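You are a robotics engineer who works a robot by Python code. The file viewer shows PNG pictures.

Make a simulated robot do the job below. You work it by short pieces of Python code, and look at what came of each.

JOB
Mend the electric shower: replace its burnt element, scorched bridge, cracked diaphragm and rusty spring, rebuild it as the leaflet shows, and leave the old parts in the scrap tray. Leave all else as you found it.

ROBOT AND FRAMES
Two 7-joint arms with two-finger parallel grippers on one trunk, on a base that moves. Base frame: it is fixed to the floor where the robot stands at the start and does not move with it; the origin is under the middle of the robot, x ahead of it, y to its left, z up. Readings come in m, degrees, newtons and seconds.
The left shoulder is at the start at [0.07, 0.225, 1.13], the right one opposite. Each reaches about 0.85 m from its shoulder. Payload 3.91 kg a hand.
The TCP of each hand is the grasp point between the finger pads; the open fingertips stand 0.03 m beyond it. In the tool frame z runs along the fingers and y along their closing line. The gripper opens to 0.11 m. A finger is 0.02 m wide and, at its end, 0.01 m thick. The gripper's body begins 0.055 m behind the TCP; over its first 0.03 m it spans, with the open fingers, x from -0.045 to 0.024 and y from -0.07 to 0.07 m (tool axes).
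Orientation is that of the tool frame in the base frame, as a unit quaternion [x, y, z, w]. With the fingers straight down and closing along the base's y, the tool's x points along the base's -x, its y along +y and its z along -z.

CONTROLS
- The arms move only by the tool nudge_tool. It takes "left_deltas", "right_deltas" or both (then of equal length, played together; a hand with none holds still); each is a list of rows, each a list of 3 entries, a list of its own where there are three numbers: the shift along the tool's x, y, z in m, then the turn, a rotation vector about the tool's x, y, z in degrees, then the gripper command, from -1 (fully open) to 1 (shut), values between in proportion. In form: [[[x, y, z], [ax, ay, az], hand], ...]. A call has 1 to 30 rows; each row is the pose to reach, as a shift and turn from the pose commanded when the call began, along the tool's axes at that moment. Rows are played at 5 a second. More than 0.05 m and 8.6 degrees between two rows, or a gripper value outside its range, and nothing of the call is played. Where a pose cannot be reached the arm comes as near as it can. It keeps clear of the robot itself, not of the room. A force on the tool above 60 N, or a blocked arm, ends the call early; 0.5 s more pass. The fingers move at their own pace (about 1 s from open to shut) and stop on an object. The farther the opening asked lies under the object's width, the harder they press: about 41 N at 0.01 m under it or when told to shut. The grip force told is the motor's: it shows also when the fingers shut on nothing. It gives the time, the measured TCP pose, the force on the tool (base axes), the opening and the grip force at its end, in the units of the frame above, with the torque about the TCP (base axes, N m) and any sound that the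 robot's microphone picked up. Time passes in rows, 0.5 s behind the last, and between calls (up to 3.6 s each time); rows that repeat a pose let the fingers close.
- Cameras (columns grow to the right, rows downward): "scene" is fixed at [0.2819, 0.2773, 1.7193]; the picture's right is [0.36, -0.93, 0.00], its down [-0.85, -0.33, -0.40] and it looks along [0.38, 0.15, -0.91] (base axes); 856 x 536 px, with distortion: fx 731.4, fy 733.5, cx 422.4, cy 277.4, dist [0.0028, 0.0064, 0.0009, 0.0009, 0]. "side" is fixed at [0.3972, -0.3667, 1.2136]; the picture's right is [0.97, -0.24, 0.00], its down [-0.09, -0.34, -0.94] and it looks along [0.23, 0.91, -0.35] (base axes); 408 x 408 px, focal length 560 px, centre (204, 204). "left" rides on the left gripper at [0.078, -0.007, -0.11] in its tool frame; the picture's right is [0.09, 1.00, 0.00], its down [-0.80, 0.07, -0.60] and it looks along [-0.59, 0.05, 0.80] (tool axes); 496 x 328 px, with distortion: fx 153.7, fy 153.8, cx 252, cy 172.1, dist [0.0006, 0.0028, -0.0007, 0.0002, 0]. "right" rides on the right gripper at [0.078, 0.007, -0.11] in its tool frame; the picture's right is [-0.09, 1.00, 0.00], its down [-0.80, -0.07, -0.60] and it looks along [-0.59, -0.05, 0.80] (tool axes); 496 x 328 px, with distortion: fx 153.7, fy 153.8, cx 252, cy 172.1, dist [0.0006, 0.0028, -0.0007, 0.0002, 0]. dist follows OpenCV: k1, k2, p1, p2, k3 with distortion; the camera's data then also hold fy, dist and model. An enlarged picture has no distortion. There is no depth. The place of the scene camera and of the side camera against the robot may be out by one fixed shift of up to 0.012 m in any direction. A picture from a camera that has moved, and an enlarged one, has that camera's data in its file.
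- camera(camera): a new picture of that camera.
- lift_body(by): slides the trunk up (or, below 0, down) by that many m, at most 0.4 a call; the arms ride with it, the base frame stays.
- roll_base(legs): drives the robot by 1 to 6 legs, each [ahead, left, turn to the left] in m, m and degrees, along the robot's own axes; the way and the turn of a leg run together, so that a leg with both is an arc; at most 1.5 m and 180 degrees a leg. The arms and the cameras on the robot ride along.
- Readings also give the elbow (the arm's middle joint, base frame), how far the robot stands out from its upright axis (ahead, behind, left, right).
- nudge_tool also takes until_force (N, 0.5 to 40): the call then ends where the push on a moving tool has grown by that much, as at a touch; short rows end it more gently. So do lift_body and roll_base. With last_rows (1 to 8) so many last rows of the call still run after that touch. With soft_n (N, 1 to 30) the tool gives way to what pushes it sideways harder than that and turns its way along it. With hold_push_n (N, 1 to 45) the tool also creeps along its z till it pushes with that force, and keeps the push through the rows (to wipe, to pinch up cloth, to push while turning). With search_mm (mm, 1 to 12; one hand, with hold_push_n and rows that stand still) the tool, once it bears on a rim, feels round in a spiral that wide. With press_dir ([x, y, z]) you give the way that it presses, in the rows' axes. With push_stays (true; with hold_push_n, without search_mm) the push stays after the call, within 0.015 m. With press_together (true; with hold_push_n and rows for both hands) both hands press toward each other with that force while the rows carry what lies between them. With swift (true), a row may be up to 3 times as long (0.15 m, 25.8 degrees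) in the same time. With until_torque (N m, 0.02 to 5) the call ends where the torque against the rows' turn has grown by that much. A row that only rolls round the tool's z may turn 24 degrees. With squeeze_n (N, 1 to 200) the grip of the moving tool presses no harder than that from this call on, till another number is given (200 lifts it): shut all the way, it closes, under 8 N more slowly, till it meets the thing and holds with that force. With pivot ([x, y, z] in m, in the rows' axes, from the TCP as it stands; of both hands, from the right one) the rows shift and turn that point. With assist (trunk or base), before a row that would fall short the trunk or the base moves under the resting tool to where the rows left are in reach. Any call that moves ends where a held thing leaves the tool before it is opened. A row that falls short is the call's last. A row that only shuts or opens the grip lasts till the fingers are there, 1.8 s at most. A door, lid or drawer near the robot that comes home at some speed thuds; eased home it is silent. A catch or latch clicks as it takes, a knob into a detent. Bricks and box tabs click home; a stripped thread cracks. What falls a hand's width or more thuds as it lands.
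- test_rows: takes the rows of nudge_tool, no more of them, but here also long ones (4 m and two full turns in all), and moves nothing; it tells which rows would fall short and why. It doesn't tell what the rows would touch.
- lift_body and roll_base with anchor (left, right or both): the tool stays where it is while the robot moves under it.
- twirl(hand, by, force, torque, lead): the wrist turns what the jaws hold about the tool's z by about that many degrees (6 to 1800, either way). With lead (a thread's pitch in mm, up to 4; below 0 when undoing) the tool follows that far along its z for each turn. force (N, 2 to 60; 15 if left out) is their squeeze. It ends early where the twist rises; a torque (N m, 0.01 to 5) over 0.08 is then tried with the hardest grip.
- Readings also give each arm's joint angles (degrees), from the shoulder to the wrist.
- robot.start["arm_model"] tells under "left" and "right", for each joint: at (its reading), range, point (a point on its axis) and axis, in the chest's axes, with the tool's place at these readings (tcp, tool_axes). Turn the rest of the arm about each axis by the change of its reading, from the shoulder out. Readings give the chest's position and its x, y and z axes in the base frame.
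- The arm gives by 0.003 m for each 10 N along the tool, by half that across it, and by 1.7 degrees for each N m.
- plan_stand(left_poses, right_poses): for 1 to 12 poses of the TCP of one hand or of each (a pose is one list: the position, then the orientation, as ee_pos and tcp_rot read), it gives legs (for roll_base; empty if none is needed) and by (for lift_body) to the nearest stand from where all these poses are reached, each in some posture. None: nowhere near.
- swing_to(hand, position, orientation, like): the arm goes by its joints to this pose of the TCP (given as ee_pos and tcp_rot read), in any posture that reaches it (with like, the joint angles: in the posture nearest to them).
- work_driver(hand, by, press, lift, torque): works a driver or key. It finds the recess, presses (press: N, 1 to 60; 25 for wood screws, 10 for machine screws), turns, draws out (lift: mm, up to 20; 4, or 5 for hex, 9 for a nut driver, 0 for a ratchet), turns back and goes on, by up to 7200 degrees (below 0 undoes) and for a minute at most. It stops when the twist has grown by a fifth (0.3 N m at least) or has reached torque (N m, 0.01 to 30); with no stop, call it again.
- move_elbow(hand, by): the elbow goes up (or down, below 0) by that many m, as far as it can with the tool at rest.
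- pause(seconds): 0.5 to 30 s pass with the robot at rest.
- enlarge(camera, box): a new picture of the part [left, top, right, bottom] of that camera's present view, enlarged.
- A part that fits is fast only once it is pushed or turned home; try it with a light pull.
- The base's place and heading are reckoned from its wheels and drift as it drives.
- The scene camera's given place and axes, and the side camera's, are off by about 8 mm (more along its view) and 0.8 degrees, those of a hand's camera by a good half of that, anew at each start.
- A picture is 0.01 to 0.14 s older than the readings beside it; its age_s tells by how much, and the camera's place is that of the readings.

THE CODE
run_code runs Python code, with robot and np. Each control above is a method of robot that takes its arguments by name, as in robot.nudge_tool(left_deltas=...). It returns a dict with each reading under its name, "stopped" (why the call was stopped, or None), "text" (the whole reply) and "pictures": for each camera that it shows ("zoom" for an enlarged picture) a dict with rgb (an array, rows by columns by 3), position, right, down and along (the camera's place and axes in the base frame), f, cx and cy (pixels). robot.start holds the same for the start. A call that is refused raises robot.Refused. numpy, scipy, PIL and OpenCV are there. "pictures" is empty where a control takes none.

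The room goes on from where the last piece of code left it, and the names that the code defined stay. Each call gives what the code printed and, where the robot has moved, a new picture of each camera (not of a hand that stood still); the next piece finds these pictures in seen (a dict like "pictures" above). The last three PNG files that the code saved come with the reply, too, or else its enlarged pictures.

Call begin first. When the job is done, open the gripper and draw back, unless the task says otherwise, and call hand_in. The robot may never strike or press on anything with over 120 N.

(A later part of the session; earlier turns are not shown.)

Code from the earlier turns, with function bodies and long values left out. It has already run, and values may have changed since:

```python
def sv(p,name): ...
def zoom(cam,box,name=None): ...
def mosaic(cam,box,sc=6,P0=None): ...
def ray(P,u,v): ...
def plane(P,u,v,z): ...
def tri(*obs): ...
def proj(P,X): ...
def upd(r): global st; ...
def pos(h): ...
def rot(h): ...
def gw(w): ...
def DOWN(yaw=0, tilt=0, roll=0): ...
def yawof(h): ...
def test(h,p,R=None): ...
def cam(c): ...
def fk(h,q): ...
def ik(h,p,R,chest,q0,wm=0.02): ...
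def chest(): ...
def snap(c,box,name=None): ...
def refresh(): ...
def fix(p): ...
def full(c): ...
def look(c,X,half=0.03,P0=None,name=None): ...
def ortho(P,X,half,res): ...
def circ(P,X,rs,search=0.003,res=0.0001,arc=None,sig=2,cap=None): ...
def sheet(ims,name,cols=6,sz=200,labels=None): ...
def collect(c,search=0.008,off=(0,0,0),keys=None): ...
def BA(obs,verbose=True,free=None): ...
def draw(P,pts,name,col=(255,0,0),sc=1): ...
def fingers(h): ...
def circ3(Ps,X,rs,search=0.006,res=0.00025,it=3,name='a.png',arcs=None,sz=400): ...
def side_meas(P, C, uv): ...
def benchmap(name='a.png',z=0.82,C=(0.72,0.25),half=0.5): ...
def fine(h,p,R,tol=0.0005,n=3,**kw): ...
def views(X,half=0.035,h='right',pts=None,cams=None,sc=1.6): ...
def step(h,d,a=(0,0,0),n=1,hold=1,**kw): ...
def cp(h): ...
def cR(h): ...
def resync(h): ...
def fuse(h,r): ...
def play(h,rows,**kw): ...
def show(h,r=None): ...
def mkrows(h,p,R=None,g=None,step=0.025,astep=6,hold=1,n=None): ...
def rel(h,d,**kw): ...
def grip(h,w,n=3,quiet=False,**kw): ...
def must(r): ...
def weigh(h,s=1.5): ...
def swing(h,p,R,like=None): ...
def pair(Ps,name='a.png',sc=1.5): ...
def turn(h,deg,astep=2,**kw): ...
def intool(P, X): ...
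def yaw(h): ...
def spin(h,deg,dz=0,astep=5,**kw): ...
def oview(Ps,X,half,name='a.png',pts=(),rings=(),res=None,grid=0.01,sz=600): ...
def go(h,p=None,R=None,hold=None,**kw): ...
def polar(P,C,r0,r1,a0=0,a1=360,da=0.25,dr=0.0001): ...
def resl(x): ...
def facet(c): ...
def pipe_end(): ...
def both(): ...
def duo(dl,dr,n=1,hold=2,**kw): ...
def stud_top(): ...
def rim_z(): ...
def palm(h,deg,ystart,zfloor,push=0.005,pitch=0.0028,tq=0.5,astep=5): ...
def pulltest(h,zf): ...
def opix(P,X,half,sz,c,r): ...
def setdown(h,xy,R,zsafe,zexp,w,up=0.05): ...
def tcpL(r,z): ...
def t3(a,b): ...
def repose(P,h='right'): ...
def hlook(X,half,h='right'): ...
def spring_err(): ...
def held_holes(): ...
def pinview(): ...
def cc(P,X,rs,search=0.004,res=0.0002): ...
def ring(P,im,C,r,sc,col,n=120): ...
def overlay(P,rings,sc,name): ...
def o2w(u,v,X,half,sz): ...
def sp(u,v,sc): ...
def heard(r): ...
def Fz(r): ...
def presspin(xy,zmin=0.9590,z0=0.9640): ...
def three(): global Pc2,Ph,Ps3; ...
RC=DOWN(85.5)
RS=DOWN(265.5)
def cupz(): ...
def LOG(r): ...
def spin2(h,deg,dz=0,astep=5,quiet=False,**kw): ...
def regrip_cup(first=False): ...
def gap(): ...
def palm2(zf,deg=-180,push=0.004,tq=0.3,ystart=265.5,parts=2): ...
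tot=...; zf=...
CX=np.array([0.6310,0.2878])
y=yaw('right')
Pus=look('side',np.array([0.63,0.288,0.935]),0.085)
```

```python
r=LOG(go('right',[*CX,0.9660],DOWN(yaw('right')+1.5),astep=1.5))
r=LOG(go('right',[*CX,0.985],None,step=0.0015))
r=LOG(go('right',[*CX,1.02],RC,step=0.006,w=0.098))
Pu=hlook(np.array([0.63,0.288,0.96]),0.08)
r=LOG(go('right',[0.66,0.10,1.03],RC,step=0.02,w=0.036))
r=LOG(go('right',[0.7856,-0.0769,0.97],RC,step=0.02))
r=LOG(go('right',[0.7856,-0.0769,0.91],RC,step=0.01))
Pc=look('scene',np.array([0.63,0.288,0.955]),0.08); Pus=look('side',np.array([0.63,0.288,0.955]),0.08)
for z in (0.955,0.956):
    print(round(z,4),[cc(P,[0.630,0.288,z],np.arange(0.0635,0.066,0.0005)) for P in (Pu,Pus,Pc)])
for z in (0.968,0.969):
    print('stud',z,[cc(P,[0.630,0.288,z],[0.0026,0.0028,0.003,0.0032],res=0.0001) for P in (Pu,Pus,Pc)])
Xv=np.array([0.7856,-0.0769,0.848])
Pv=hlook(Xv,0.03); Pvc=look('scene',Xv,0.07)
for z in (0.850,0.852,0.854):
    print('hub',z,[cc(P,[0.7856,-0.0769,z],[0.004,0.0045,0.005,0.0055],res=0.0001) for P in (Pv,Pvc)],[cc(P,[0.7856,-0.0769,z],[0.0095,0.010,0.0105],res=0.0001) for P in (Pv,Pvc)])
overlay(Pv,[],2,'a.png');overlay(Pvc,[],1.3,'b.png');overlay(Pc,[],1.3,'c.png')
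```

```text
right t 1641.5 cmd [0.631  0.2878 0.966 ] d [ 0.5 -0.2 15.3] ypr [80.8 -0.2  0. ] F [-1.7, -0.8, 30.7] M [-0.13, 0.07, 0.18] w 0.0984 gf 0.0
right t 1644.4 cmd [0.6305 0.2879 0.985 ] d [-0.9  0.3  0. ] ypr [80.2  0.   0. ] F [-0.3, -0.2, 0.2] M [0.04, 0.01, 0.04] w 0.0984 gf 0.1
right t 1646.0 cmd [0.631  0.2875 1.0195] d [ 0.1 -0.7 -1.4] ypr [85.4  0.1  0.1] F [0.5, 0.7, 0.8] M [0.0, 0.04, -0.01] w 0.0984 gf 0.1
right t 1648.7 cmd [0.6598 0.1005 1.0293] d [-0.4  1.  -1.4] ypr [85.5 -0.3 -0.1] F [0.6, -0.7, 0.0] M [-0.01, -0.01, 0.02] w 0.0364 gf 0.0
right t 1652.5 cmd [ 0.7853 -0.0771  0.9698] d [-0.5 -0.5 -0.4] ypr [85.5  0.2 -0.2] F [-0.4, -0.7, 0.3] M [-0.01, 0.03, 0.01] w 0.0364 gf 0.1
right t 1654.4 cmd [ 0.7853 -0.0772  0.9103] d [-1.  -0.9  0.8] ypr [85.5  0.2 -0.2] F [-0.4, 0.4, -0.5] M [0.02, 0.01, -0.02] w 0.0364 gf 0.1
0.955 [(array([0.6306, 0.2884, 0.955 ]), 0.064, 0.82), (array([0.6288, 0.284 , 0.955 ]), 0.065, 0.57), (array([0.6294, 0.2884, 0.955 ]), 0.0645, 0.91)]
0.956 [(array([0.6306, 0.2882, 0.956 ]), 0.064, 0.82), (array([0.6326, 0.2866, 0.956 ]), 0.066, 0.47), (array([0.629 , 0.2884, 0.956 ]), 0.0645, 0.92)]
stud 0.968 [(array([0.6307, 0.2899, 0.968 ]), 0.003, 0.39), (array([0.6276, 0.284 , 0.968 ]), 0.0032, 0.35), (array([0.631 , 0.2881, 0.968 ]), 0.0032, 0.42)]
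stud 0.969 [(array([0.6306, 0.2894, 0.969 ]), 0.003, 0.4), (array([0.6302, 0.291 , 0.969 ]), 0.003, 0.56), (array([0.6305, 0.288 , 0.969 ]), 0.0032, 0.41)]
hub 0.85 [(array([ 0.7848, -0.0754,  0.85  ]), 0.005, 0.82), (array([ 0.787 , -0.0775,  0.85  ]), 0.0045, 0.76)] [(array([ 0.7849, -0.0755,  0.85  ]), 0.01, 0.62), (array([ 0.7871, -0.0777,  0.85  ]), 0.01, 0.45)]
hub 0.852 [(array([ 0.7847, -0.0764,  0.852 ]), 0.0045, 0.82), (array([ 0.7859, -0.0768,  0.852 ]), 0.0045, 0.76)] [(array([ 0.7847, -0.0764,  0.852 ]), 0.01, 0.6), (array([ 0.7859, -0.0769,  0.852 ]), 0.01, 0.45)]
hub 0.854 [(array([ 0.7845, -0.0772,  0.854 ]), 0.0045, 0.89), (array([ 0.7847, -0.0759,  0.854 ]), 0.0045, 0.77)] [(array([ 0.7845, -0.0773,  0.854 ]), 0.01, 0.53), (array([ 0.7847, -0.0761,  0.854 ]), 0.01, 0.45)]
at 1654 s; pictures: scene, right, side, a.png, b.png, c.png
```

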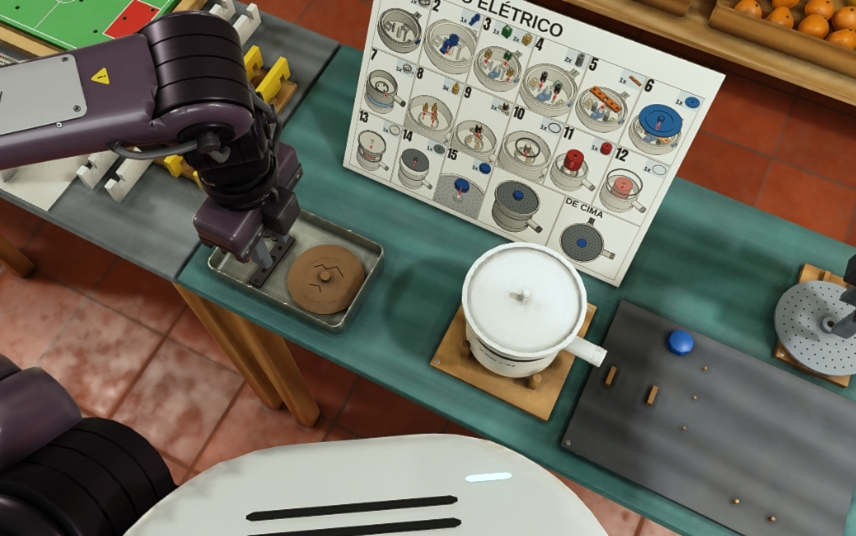

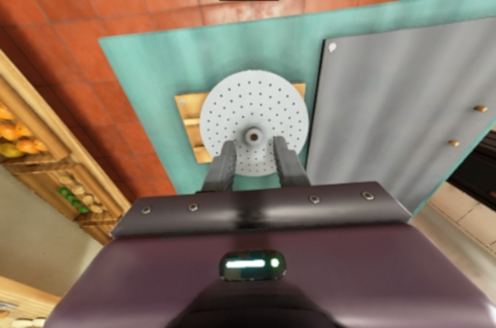

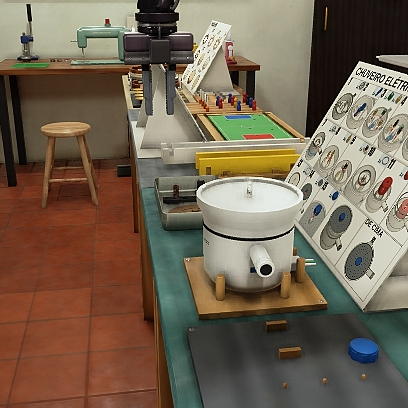

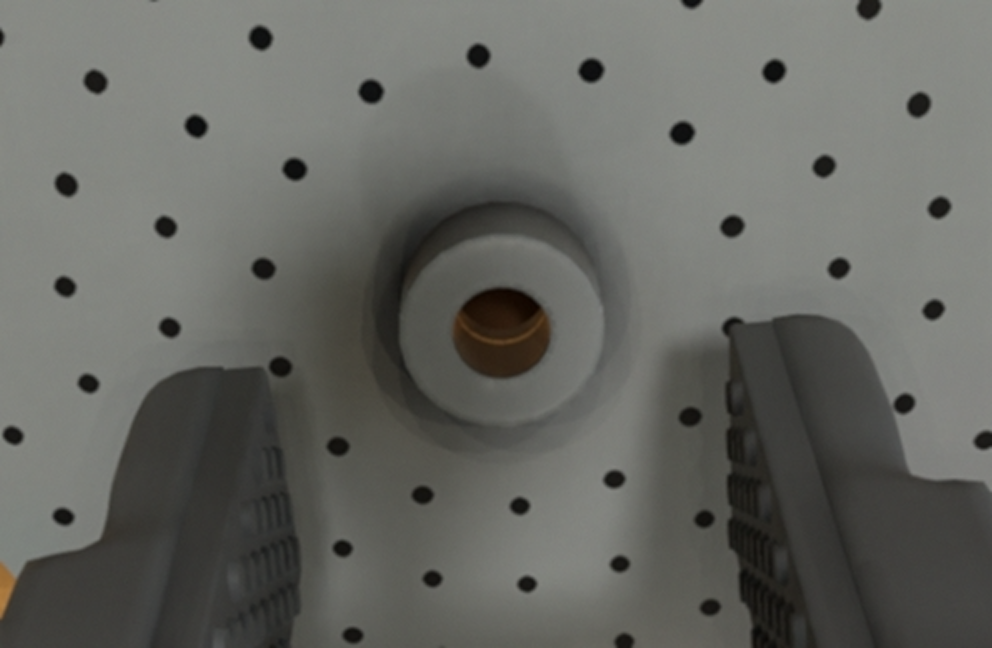

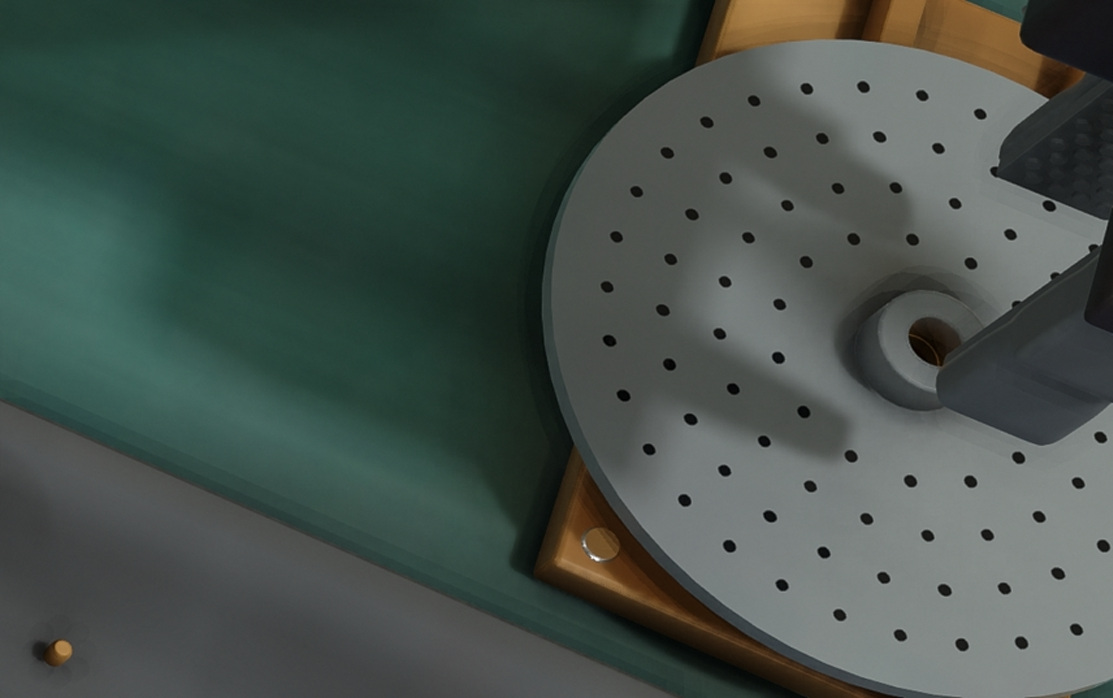

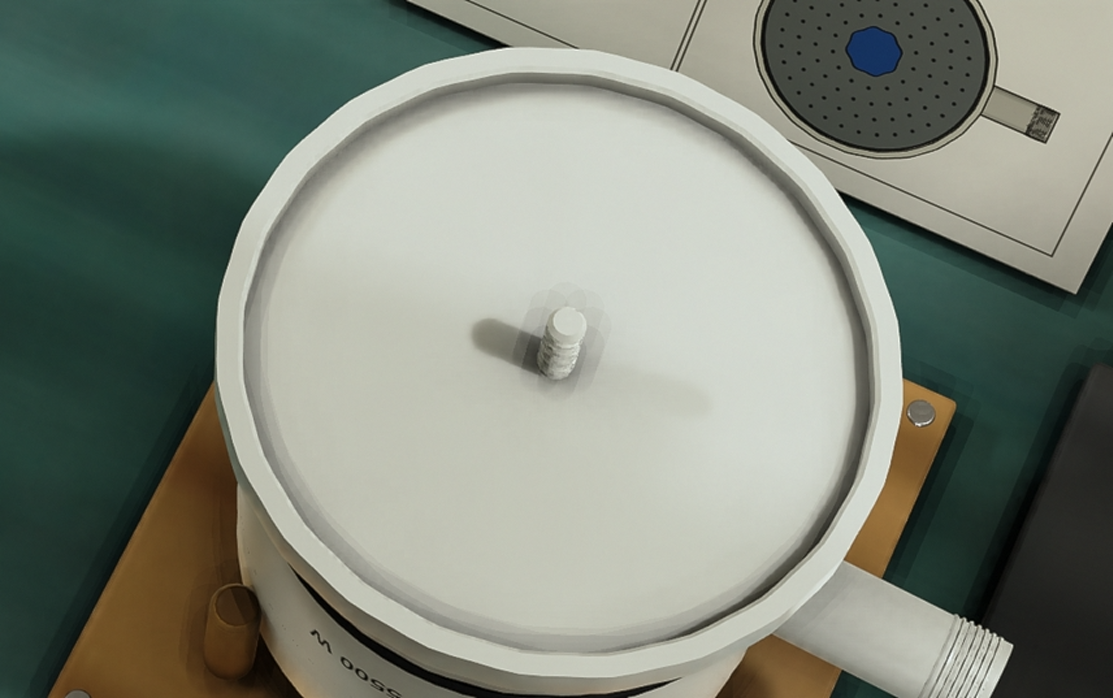

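```python
r=LOG(go('right',[0.7855,-0.0766,0.885],RC,step=0.005,until_force=4))
r=LOG(go('right',[0.7855,-0.0766,0.8755],RC,step=0.0015,until_force=3))
r=LOG(grip('right',0.026,squeeze_n=30))
r=LOG(grip('right',0.0,squeeze_n=30))
r=LOG(go('right',[0.7855,-0.0766,0.895],RC,step=0.002))
r=LOG(go('right',[0.7855,-0.0766,1.03],RC,step=0.012))
r=LOG(go('right',[0.64,0.06,1.03],RC,step=0.015))
CX=np.array([0.6305,0.2883])
r=LOG(go('right',[*CX,1.03],RC,step=0.015))
r=LOG(go('right',[*CX,1.010],RC,step=0.003,until_force=3))
zt=cp('right')[2]
Pc=look('scene',np.array([0.63,0.288,0.96]),0.08); Pus=look('side',np.array([0.63,0.288,0.97]),0.075); Pu=hlook(np.array([0.63,0.288,zt-0.028]),0.03);Pu2=hlook(np.array([0.63,0.288,zt-0.028]),0.08)
for z in (zt-0.024,zt-0.023,zt-0.022):
    print('hole',round(z,4),[cc(P,[0.630,0.288,z],[0.0045,0.00475,0.005],res=0.0001) for P in (Pu,Pus)])
for z in (zt-0.034,zt-0.033,zt-0.032):
    print('disc',round(z,4),[cc(P,[0.630,0.288,z],np.arange(0.061,0.0645,0.0005)) for P in (Pu2,Pus,Pc)])
overlay(Pu,[],2,'a.png');overlay(Pus,[],2.5,'b.png');overlay(Pc,[],1.3,'c.png')
```

```text
right t 1656.1 cmd [ 0.7855 -0.0767  0.8851] d [-0.1 -0.3  0.3] ypr [85.5  0.2 -0.2] F [-0.2, -0.3, -0.1] M [0.0, 0.0, 0.04] w 0.0364 gf 0.2
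right t 1658.0 cmd [ 0.7852 -0.0765  0.8755] d [-1.4  0.2  0.2] ypr [85.5  0.2 -0.2] F [0.9, -0.5, 0.2] M [-0.01, 0.02, 0.01] w 0.0364 gf 0.1
right t 1659.2 cmd [ 0.7852 -0.0764  0.8758] d [0.1 0.5 0.9] ypr [85.5 -0.3  0.3] F [-0.1, 0.3, -0.5] M [0.05, -0.02, -0.02] w 0.0263 gf 0.0
right t 1661.5 cmd [ 0.7852 -0.0764  0.876 ] d [-0.2  0.2  0.8] ypr [85.6 -0.4  0.1] F [1.0, -0.7, 2.0] M [-0.01, 0.09, -0.05] w 0.0191 gf 24.7
right t 1663.8 cmd [ 0.786  -0.0771  0.895 ] d [ 1.8 -2.2  0.2] ypr [85.7 -0.  -0.2] F [0.2, -0.3, -0.4] M [-0.04, -0.01, 0.0] w 0.0191 gf 24.7
right t 1666.9 cmd [ 0.7852 -0.0765  1.0299] d [-0.6  0.2 -0.3] ypr [85.7  0.1 -0.2] F [-0.8, -1.2, -1.1] M [0.0, -0.02, 0.03] w 0.0191 gf 24.9
right t 1670.4 cmd [0.6406 0.0604 1.0303] d [1.1 0.7 0.5] ypr [85.5 -0.1  0.5] F [0.1, -0.4, -0.1] M [0.03, 0.02, -0.01] w 0.0191 gf 24.7
right t 1674.3 cmd [0.6308 0.2889 1.0299] d [ 0.5  1.2 -0.1] ypr [85.1 -0.2  0.1] F [-0.6, 0.7, 0.1] M [-0.01, 0.02, 0.0] w 0.0191 gf 24.1
right t 1676.7 cmd [0.6305 0.2885 1.0101] d [0.1 0.8 0.5] ypr [85.1 -0.2  0.1] F [0.1, 0.7, -1.0] M [0.02, 0.02, 0.0] w 0.0191 gf 24.3
hole 0.9861 [(array([0.6293, 0.2869, 0.9861]), 0.0047, 0.79), (array([0.6289, 0.287 , 0.9861]), 0.0047, 0.89)]
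hole 0.9871 [(array([0.6292, 0.2864, 0.9871]), 0.0047, 0.78), (array([0.6279, 0.284 , 0.9871]), 0.0047, 0.89)]
hole 0.9881 [(array([0.6291, 0.2858, 0.9881]), 0.0047, 0.77), (array([0.6339, 0.292 , 0.9881]), 0.0045, 0.27)]
disc 0.9761 [(array([0.6298, 0.2868, 0.9761]), 0.064, 0.52), (array([0.63  , 0.29  , 0.9761]), 0.0645, 0.4), (array([0.6294, 0.2876, 0.9761]), 0.0645, 0.51)]
disc 0.9771 [(array([0.6298, 0.2862, 0.9771]), 0.0635, 0.52), (array([0.627 , 0.2858, 0.9771]), 0.062, 0.39), (array([0.629 , 0.2876, 0.9771]), 0.0645, 0.51)]
disc 0.9781 [(array([0.6298, 0.2856, 0.9781]), 0.063, 0.52), (array([0.6276, 0.286 , 0.9781]), 0.0645, 0.4), (array([0.6286, 0.2878, 0.9781]), 0.0645, 0.5)]
at 1677 s; pictures: scene, right, side, a.png, b.png, c.png
```

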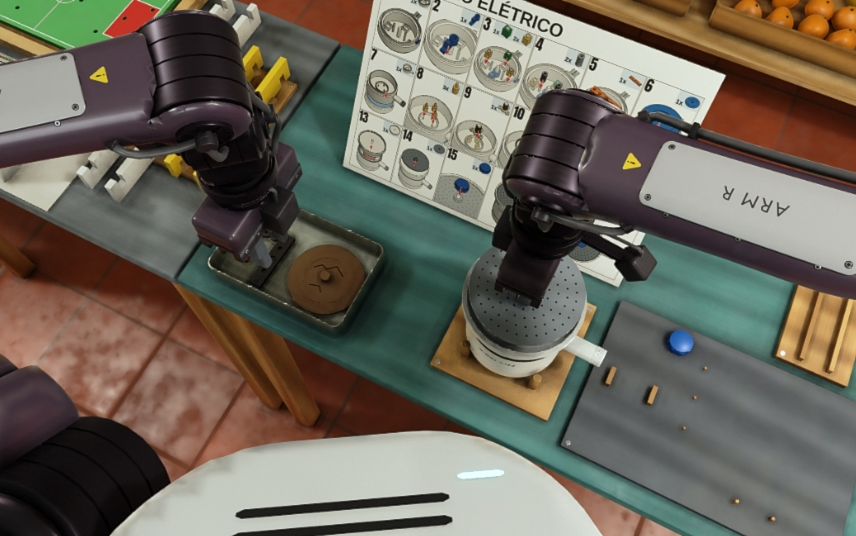

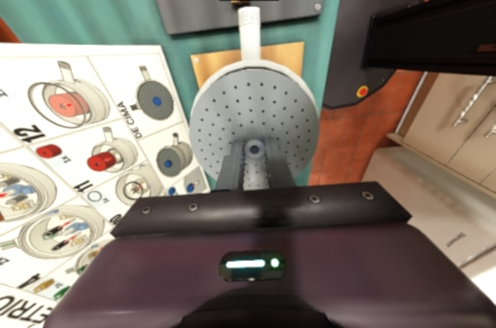

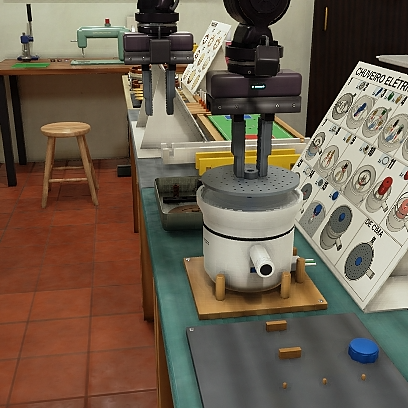

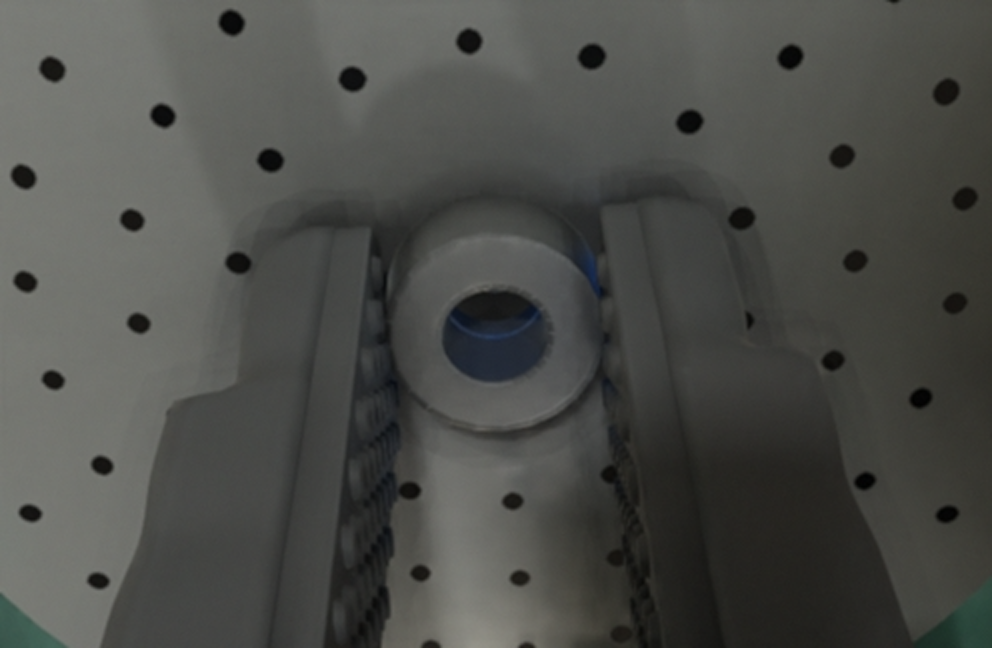

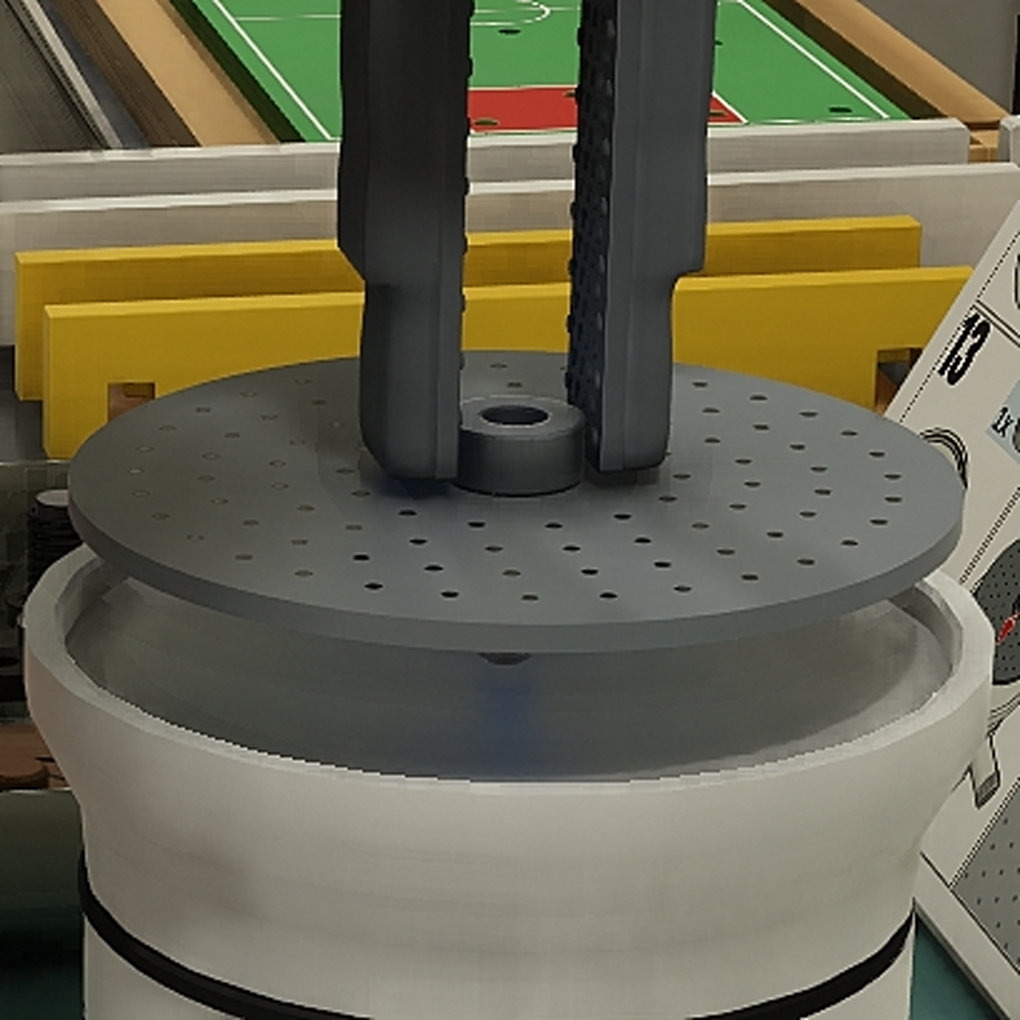

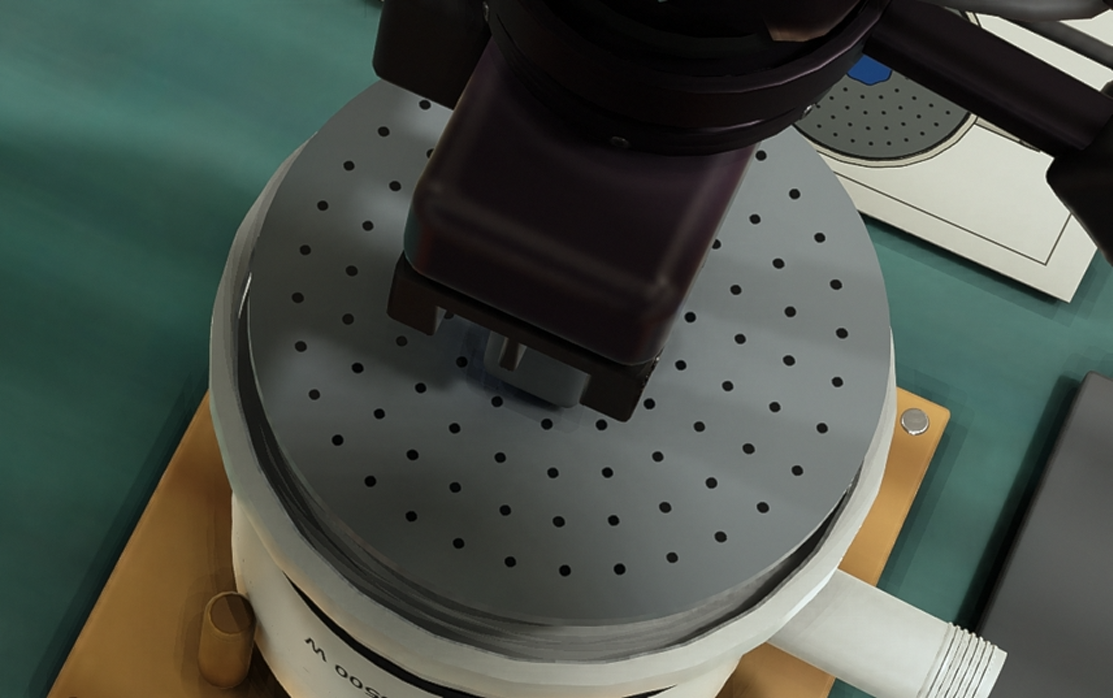

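```python
r=LOG(go('right',[0.6312,0.2896,1.007],RC,step=0.001))
r=LOG(go('right',[0.6312,0.2896,0.995],RC,step=0.0008,until_force=3))
if not r['stopped']:
    r=LOG(go('right',[0.6312,0.2896,0.9835],RC,step=0.0007,until_force=3))
print(weigh('right',1))
Pus=look('side',np.array([0.63,0.288,0.96]),0.075); Pu=hlook(np.array([0.63,0.288,0.96]),0.03); Pc=look('scene',np.array([0.63,0.288,0.96]),0.08)
overlay(Pu,[],2,'a.png');overlay(Pus,[],2.5,'b.png');overlay(Pc,[],1.3,'c.png')
```

```text
right t 1678.2 cmd [0.6313 0.2896 1.007 ] d [ 0.2 -0.1  0.2] ypr [85.4  0.2 -0. ] F [-0.6, 0.3, -1.0] M [-0.02, 0.01, 0.0] w 0.0191 gf 24.1
right t 1682.0 cmd [0.6313 0.2895 0.9949] d [ 0.4 -0.4 -0.5] ypr [85.4  0.2 -0. ] F [0.9, 0.0, -0.8] M [-0.03, 0.02, 0.05] w 0.0191 gf 24.2
right t 1685.6 cmd [0.6312 0.2896 0.9874] d [ 1.2  0.  -0. ] ypr [85.4  0.2 -0. ] F [-1.2, -0.1, 0.0] M [0.02, 0.07, 0.0] w 0.0191 gf 24.4
   > stopped in row 16 (right hand): the force on the tool changed by as much as was asked; the commanded pose now lies on the row's line, as far along as the tool got
right t 1686.6 cmd [0.6312 0.2896 0.9874] d [-0.1 -0.6 -1. ] ypr [85.4  0.2 -0. ] F [-0.5, 1.0, -1.3] M [0.01, -0.02, 0.01] w 0.0191 gf 24.6
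[-0.5  1.  -1.3]
at 1687 s; pictures: scene, right, side, a.png, b.png, c.png
```

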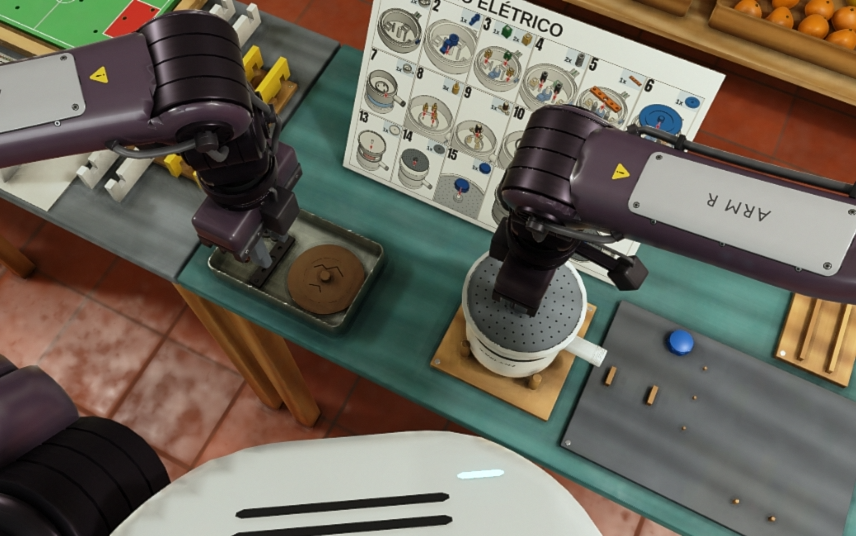

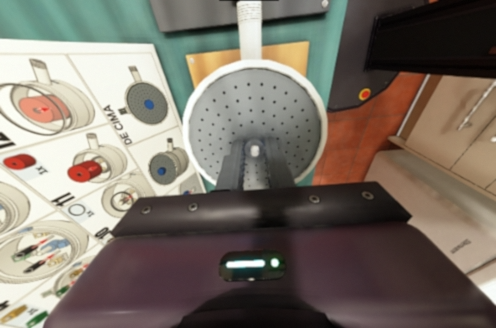

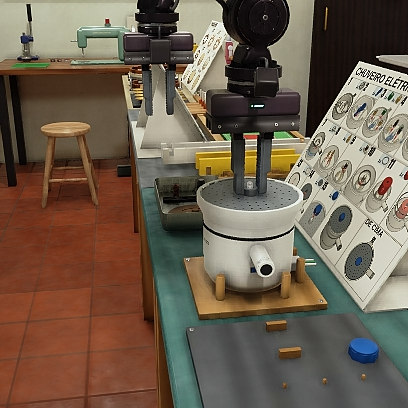

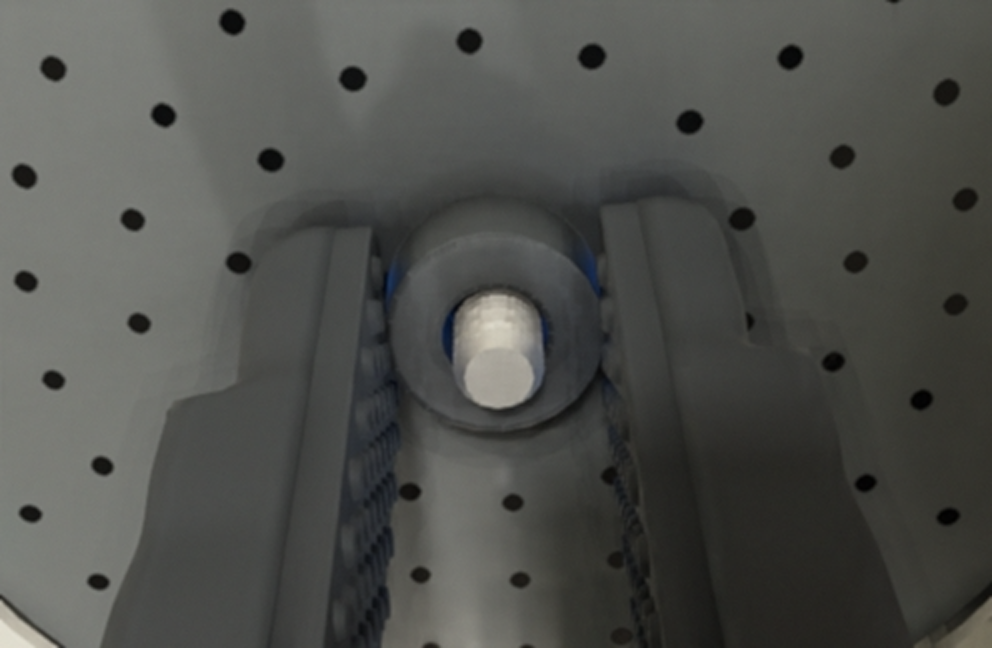

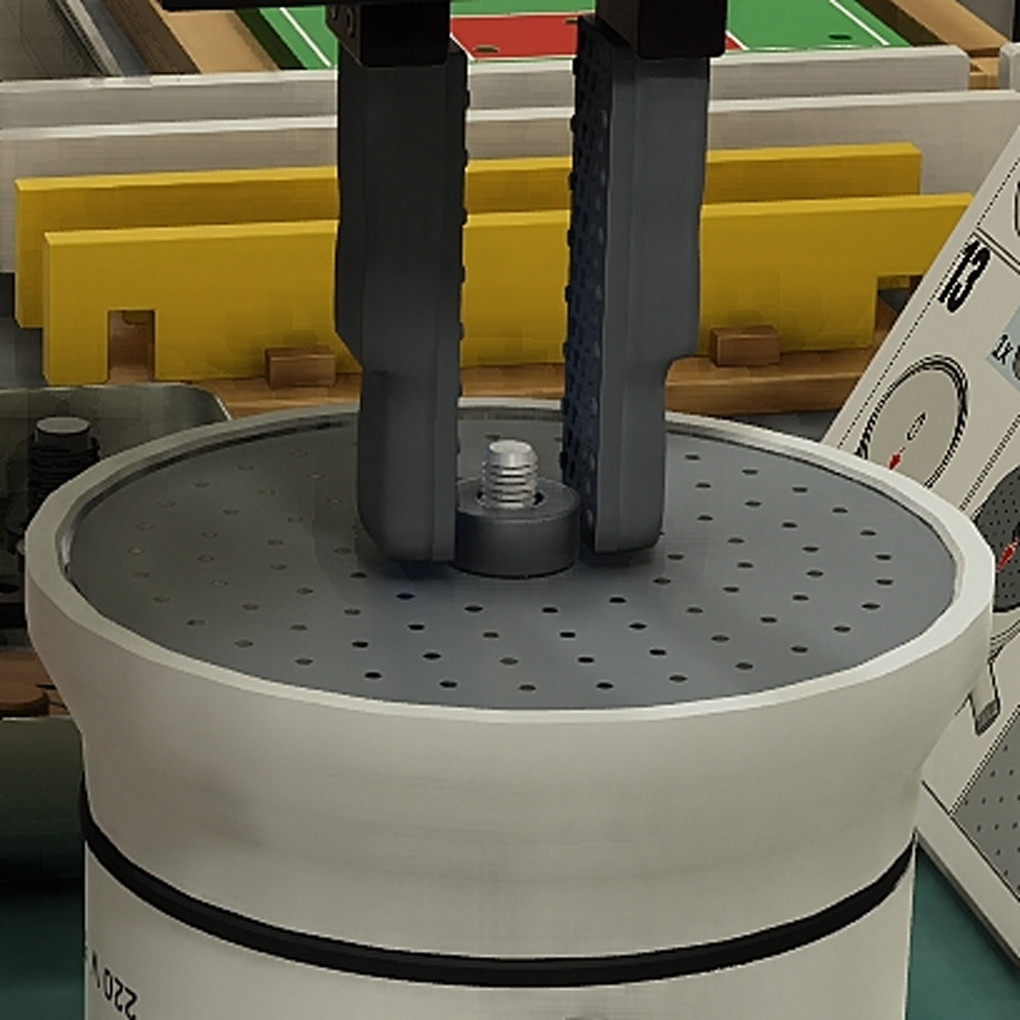

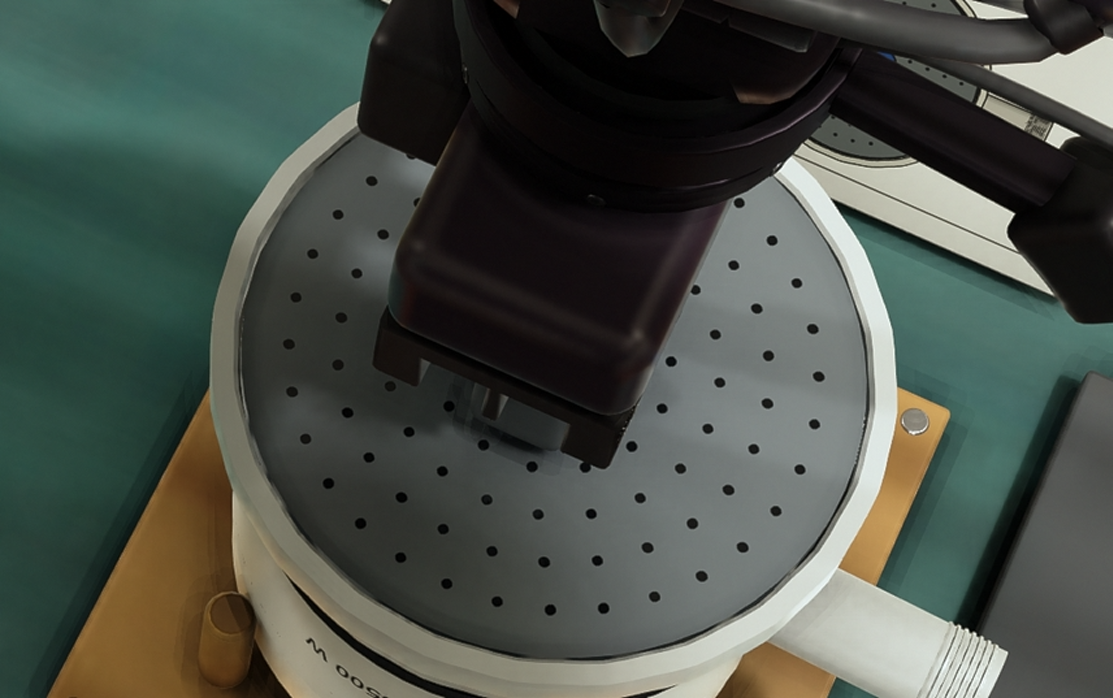

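```python
r=LOG(go('right',[0.6312,0.2896,0.9840],RC,step=0.0006,hold=2))
r=LOG(go('right',[0.6312,0.2896,0.9862],RC,step=0.001))
r=LOG(grip('right',0.042))
r=LOG(go('right',[0.6312,0.2896,1.02],RC,step=0.005))
Pst=hlook(np.array([0.63,0.288,0.965]),0.03)
r=LOG(go('right',[0.67,0.12,1.03],RC,step=0.02,w=0.044))
r=LOG(go('right',[0.7001,0.0878,0.90],RC,step=0.012))
Pus=look('side',np.array([0.63,0.288,0.96]),0.075); Pc=look('scene',np.array([0.63,0.288,0.96]),0.03)
for z in (0.961,0.962,0.963):
    print('hub',z,[cc(P,[0.630,0.288,z],[0.0095,0.01],res=0.0001) for P in (Pst,Pc)])
for z in (0.968,0.969):
    print('stud',z,[cc(P,[0.630,0.288,z],[0.0026,0.0028,0.003,0.0032],res=0.0001) for P in (Pst,Pc)])
Xk=np.array([0.7001,0.0878,0.840])
Pk=hlook(Xk,0.035); Pks=look('side',Xk,0.035); Pkc=look('scene',Xk,0.035)
for z in (0.839,0.841,0.843):
    print('knob',z,[cc(P,[0.7001,0.0878,z],np.arange(0.013,0.0165,0.0005),res=0.0002) for P in (Pk,Pks,Pkc)])
overlay(Pk,[],2,'a.png');overlay(Pks,[],2,'b.png');overlay(Pc,[],1.3,'c.png')
```

```text
right t 1688.3 cmd [0.6312 0.2896 0.984 ] d [ 1.2 -0.7  1.8] ypr [85.4  0.1  0.1] F [-2.2, -0.4, 6.9] M [-0.02, 0.13, 0.0] w 0.0191 gf 24.8
right t 1689.2 cmd [0.6312 0.2896 0.9862] d [ 0.9 -0.5 -0.3] ypr [85.4  0.2 -0. ] F [-0.2, -0.6, 4.1] M [0.02, 0.08, 0.02] w 0.0191 gf 24.3
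right t 1690.8 cmd [0.6315 0.2895 0.9861] d [ 0.9 -0.4 -0.4] ypr [85.4  0.2  0.1] F [0.3, -0.3, -0.4] M [0.04, 0.01, -0.03] w 0.0421 gf 0.1
right t 1692.8 cmd [0.6313 0.2898 1.0197] d [ 0.6  0.8 -1.4] ypr [85.4  0.2  0.1] F [0.5, 0.2, 0.1] M [0.02, -0.02, 0.02] w 0.0421 gf 0.1
right t 1695.3 cmd [0.6701 0.1207 1.0304] d [0.1 1.4 0.8] ypr [85.4  0.2 -0.3] F [0.2, 0.2, -0.2] M [0.0, -0.02, 0.0] w 0.0438 gf 0.1
right t 1698.4 cmd [0.7004 0.0879 0.9002] d [0.7 0.3 0.3] ypr [85.4  0.2 -0.3] F [0.3, 0.4, -0.2] M [0.01, 0.02, -0.02] w 0.0438 gf 0.2
hub 0.961 [(array([0.6295, 0.2902, 0.961 ]), 0.01, 0.66), (array([0.6307, 0.2884, 0.961 ]), 0.01, 0.72)]
hub 0.962 [(array([0.6295, 0.2897, 0.962 ]), 0.01, 0.66), (array([0.6302, 0.2884, 0.962 ]), 0.01, 0.71)]
hub 0.963 [(array([0.6294, 0.2893, 0.963 ]), 0.01, 0.65), (array([0.6298, 0.2884, 0.963 ]), 0.01, 0.71)]
stud 0.968 [(array([0.6295, 0.2906, 0.968 ]), 0.0032, 0.63), (array([0.631 , 0.2879, 0.968 ]), 0.0032, 0.74)]
stud 0.969 [(array([0.6294, 0.2902, 0.969 ]), 0.003, 0.63), (array([0.6306, 0.2879, 0.969 ]), 0.0032, 0.74)]
knob 0.839 [(array([0.6989, 0.0896, 0.839 ]), 0.015, 0.83), (array([0.7011, 0.0912, 0.839 ]), 0.0145, 0.78), (array([0.7005, 0.0884, 0.839 ]), 0.0145, 0.39)]
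knob 0.841 [(array([0.6987, 0.0888, 0.841 ]), 0.0145, 0.8), (array([0.6993, 0.0886, 0.841 ]), 0.0145, 0.81), (array([0.6995, 0.0888, 0.841 ]), 0.0145, 0.39)]
knob 0.843 [(array([0.6985, 0.088 , 0.843 ]), 0.0145, 0.84), (array([0.6977, 0.086 , 0.843 ]), 0.0145, 0.83), (array([0.6985, 0.0892, 0.843 ]), 0.0145, 0.39)]
at 1698 s; pictures: scene, right, side, a.png, b.png, c.png
```

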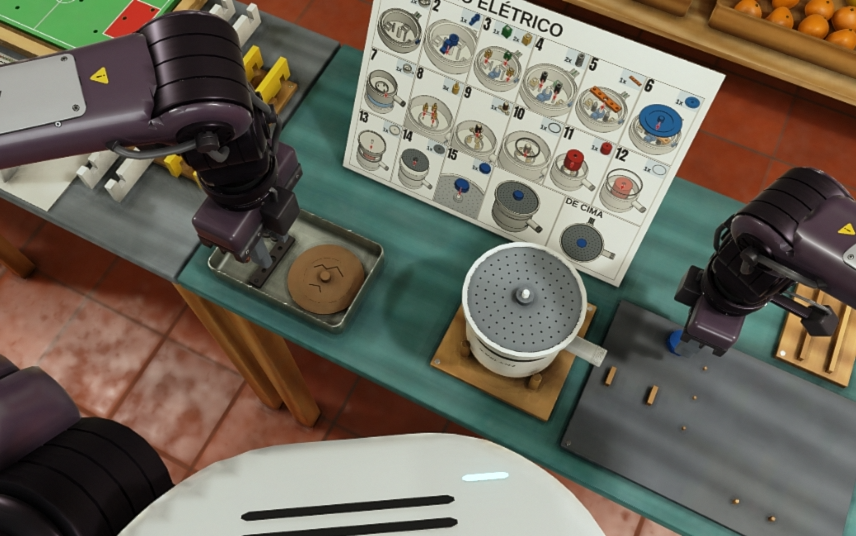

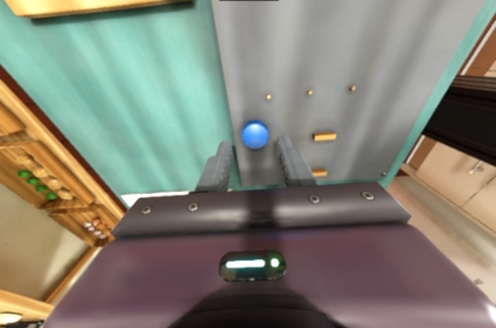

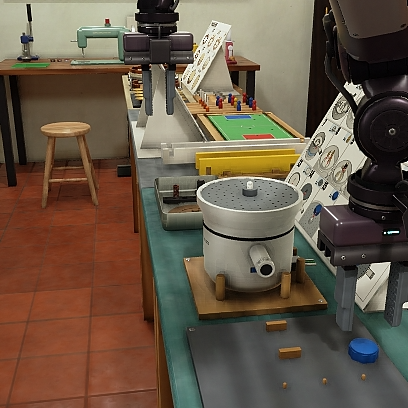

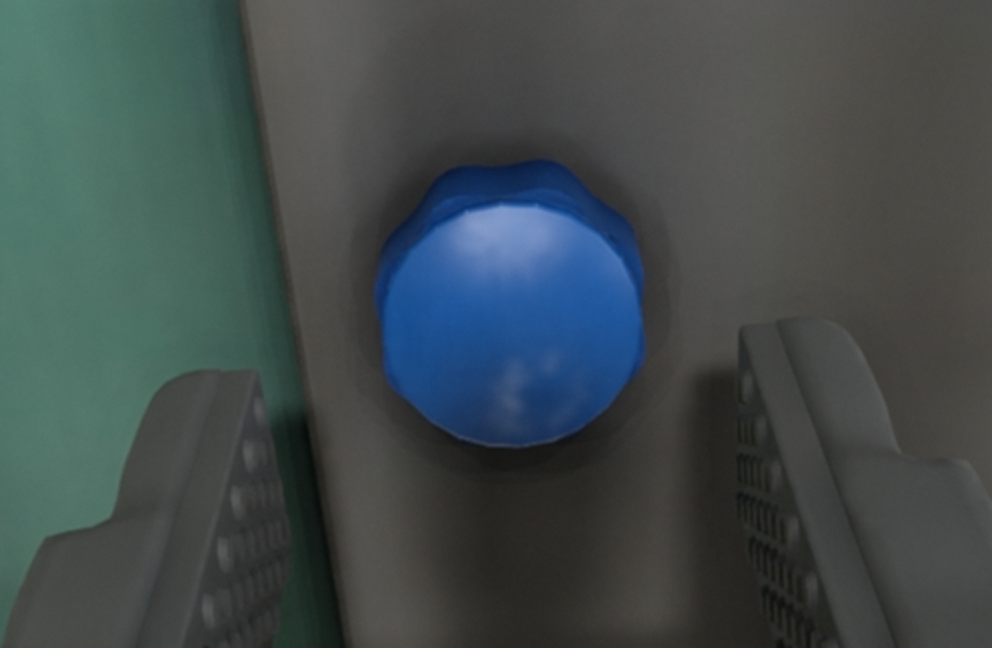

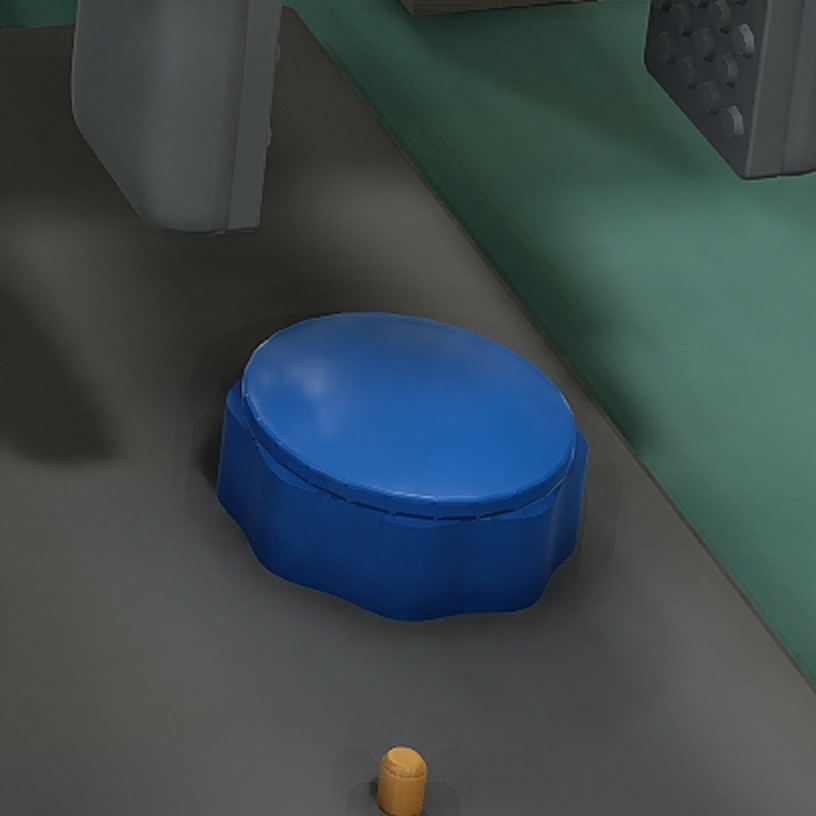

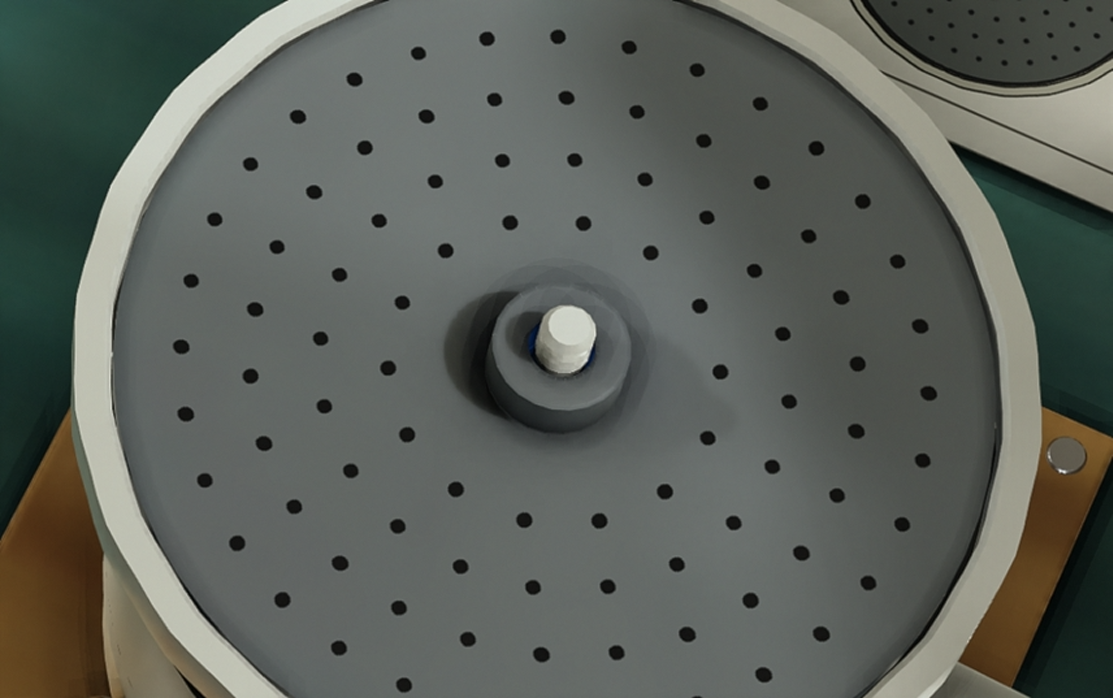

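```python
r=LOG(go('right',[0.6998,0.0886,0.875],RC,step=0.005,until_force=4))
r=LOG(go('right',[0.6998,0.0886,0.8612],RC,step=0.0015,until_force=3))
r=LOG(grip('right',0.036,squeeze_n=25))
r=LOG(grip('right',0.0,squeeze_n=25))
ZG=cp('right')[2]
r=LOG(go('right',[0.6998,0.0886,0.88],RC,step=0.003))
r=LOG(go('right',[0.68,0.0886,1.04],RC,step=0.015))
CX=np.array([0.6305,0.2888])
r=LOG(go('right',[*CX,1.04],DOWN(175.5),step=0.015,astep=7))
r=LOG(go('right',[*CX,1.04],RS,astep=7))
r=LOG(go('right',[*CX,1.010],RS,step=0.004,until_force=3))
zt=cp('right')[2]-(ZG-0.841)
Xk=np.array([0.63,0.2888,zt])
Pk=hlook(Xk-[0,0,0.01],0.035); Pks=look('side',Xk-[0,0,0.012],0.035); Pkc=look('scene',Xk,0.035)
for z in (zt-0.001,zt,zt+0.001):
    print('knob',round(z,4),[cc(P,[0.63,0.2888,z],[0.0145],res=0.0001) for P in (Pk,Pks)])
print('hub',[cc(P,[0.630,0.2888,0.9625],[0.01],res=0.0001) for P in (Pk,Pks)])
overlay(Pk,[],2,'a.png');overlay(Pks,[],2.5,'b.png');overlay(Pkc,[],1.3,'c.png')
```

```text
right t 1700.0 cmd [0.6998 0.0881 0.8749] d [ 0.  -1.4 -0.4] ypr [85.4 -0.2  0.1] F [-0.5, 0.1, -0.1] M [-0.02, 0.03, 0.0] w 0.0438 gf 0.0
right t 1702.4 cmd [0.7002 0.0885 0.8613] d [ 1.5 -0.3  0.3] ypr [85.4 -0.2  0.1] F [-0.1, -0.1, 0.0] M [0.01, 0.02, 0.0] w 0.0438 gf 0.0
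right t 1704.3 cmd [0.7    0.0886 0.8609] d [-0.6  0.1 -1.7] ypr [85.4 -0.1  0.3] F [-1.0, -0.6, 0.2] M [0.02, 0.01, 0.02] w 0.0359 gf 0.0
right t 1705.5 cmd [0.7004 0.0883 0.8611] d [ 1.4 -1.   0.8] ypr [85.7 -0.2  0. ] F [-0.1, -0.3, -1.0] M [-0.02, 0.01, 0.0] w 0.0299 gf 22.3
right t 1707.4 cmd [0.6994 0.0888 0.8798] d [-1.7  0.9 -0.9] ypr [85.7 -0.2  0. ] F [-0.2, -0.7, 0.6] M [0.0, 0.02, 0.0] w 0.0299 gf 22.4
right t 1710.3 cmd [0.6799 0.0889 1.04  ] d [-0.3  0.5  0. ] ypr [85.7 -0.2  0. ] F [0.5, 0.3, 0.3] M [-0.01, -0.01, 0.0] w 0.0299 gf 21.9
right t 1714.1 cmd [0.6309 0.2891 1.0389] d [ 0.8  0.5 -2.3] ypr [175.4   0.1   0.2] F [0.1, -0.4, -0.6] M [0.02, 0.01, -0.01] w 0.0299 gf 22.5
right t 1717.0 cmd [0.6304 0.2888 1.0401] d [-0.3  0.1  0.3] ypr [-94.1   0.    0. ] F [-0.3, 0.2, -0.1] M [0.02, -0.01, -0.01] w 0.0299 gf 22.2
right t 1719.0 cmd [0.6306 0.2888 1.0102] d [0.3 0.2 0.7] ypr [-94.3  -0.1  -0.1] F [-0.2, 0.7, 0.4] M [-0.01, -0.01, 0.0] w 0.0299 gf 22.2
knob 0.9891 [(array([0.6314, 0.2877, 0.9891]), 0.0145, 0.63), (array([0.6308, 0.2926, 0.9891]), 0.0145, 0.4)]
knob 0.9901 [(array([0.6315, 0.2883, 0.9901]), 0.0145, 0.7), (array([0.6296, 0.2899, 0.9901]), 0.0145, 0.41)]
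knob 0.9911 [(array([0.6315, 0.289 , 0.9911]), 0.0145, 0.7), (array([0.6286, 0.2869, 0.9911]), 0.0145, 0.4)]
hub [(array([0.6323, 0.2893, 0.9625]), 0.01, 0.23), (array([0.6292, 0.2867, 0.9625]), 0.01, 0.47)]
at 1719 s; pictures: scene, right, side, a.png, b.png, c.png
```

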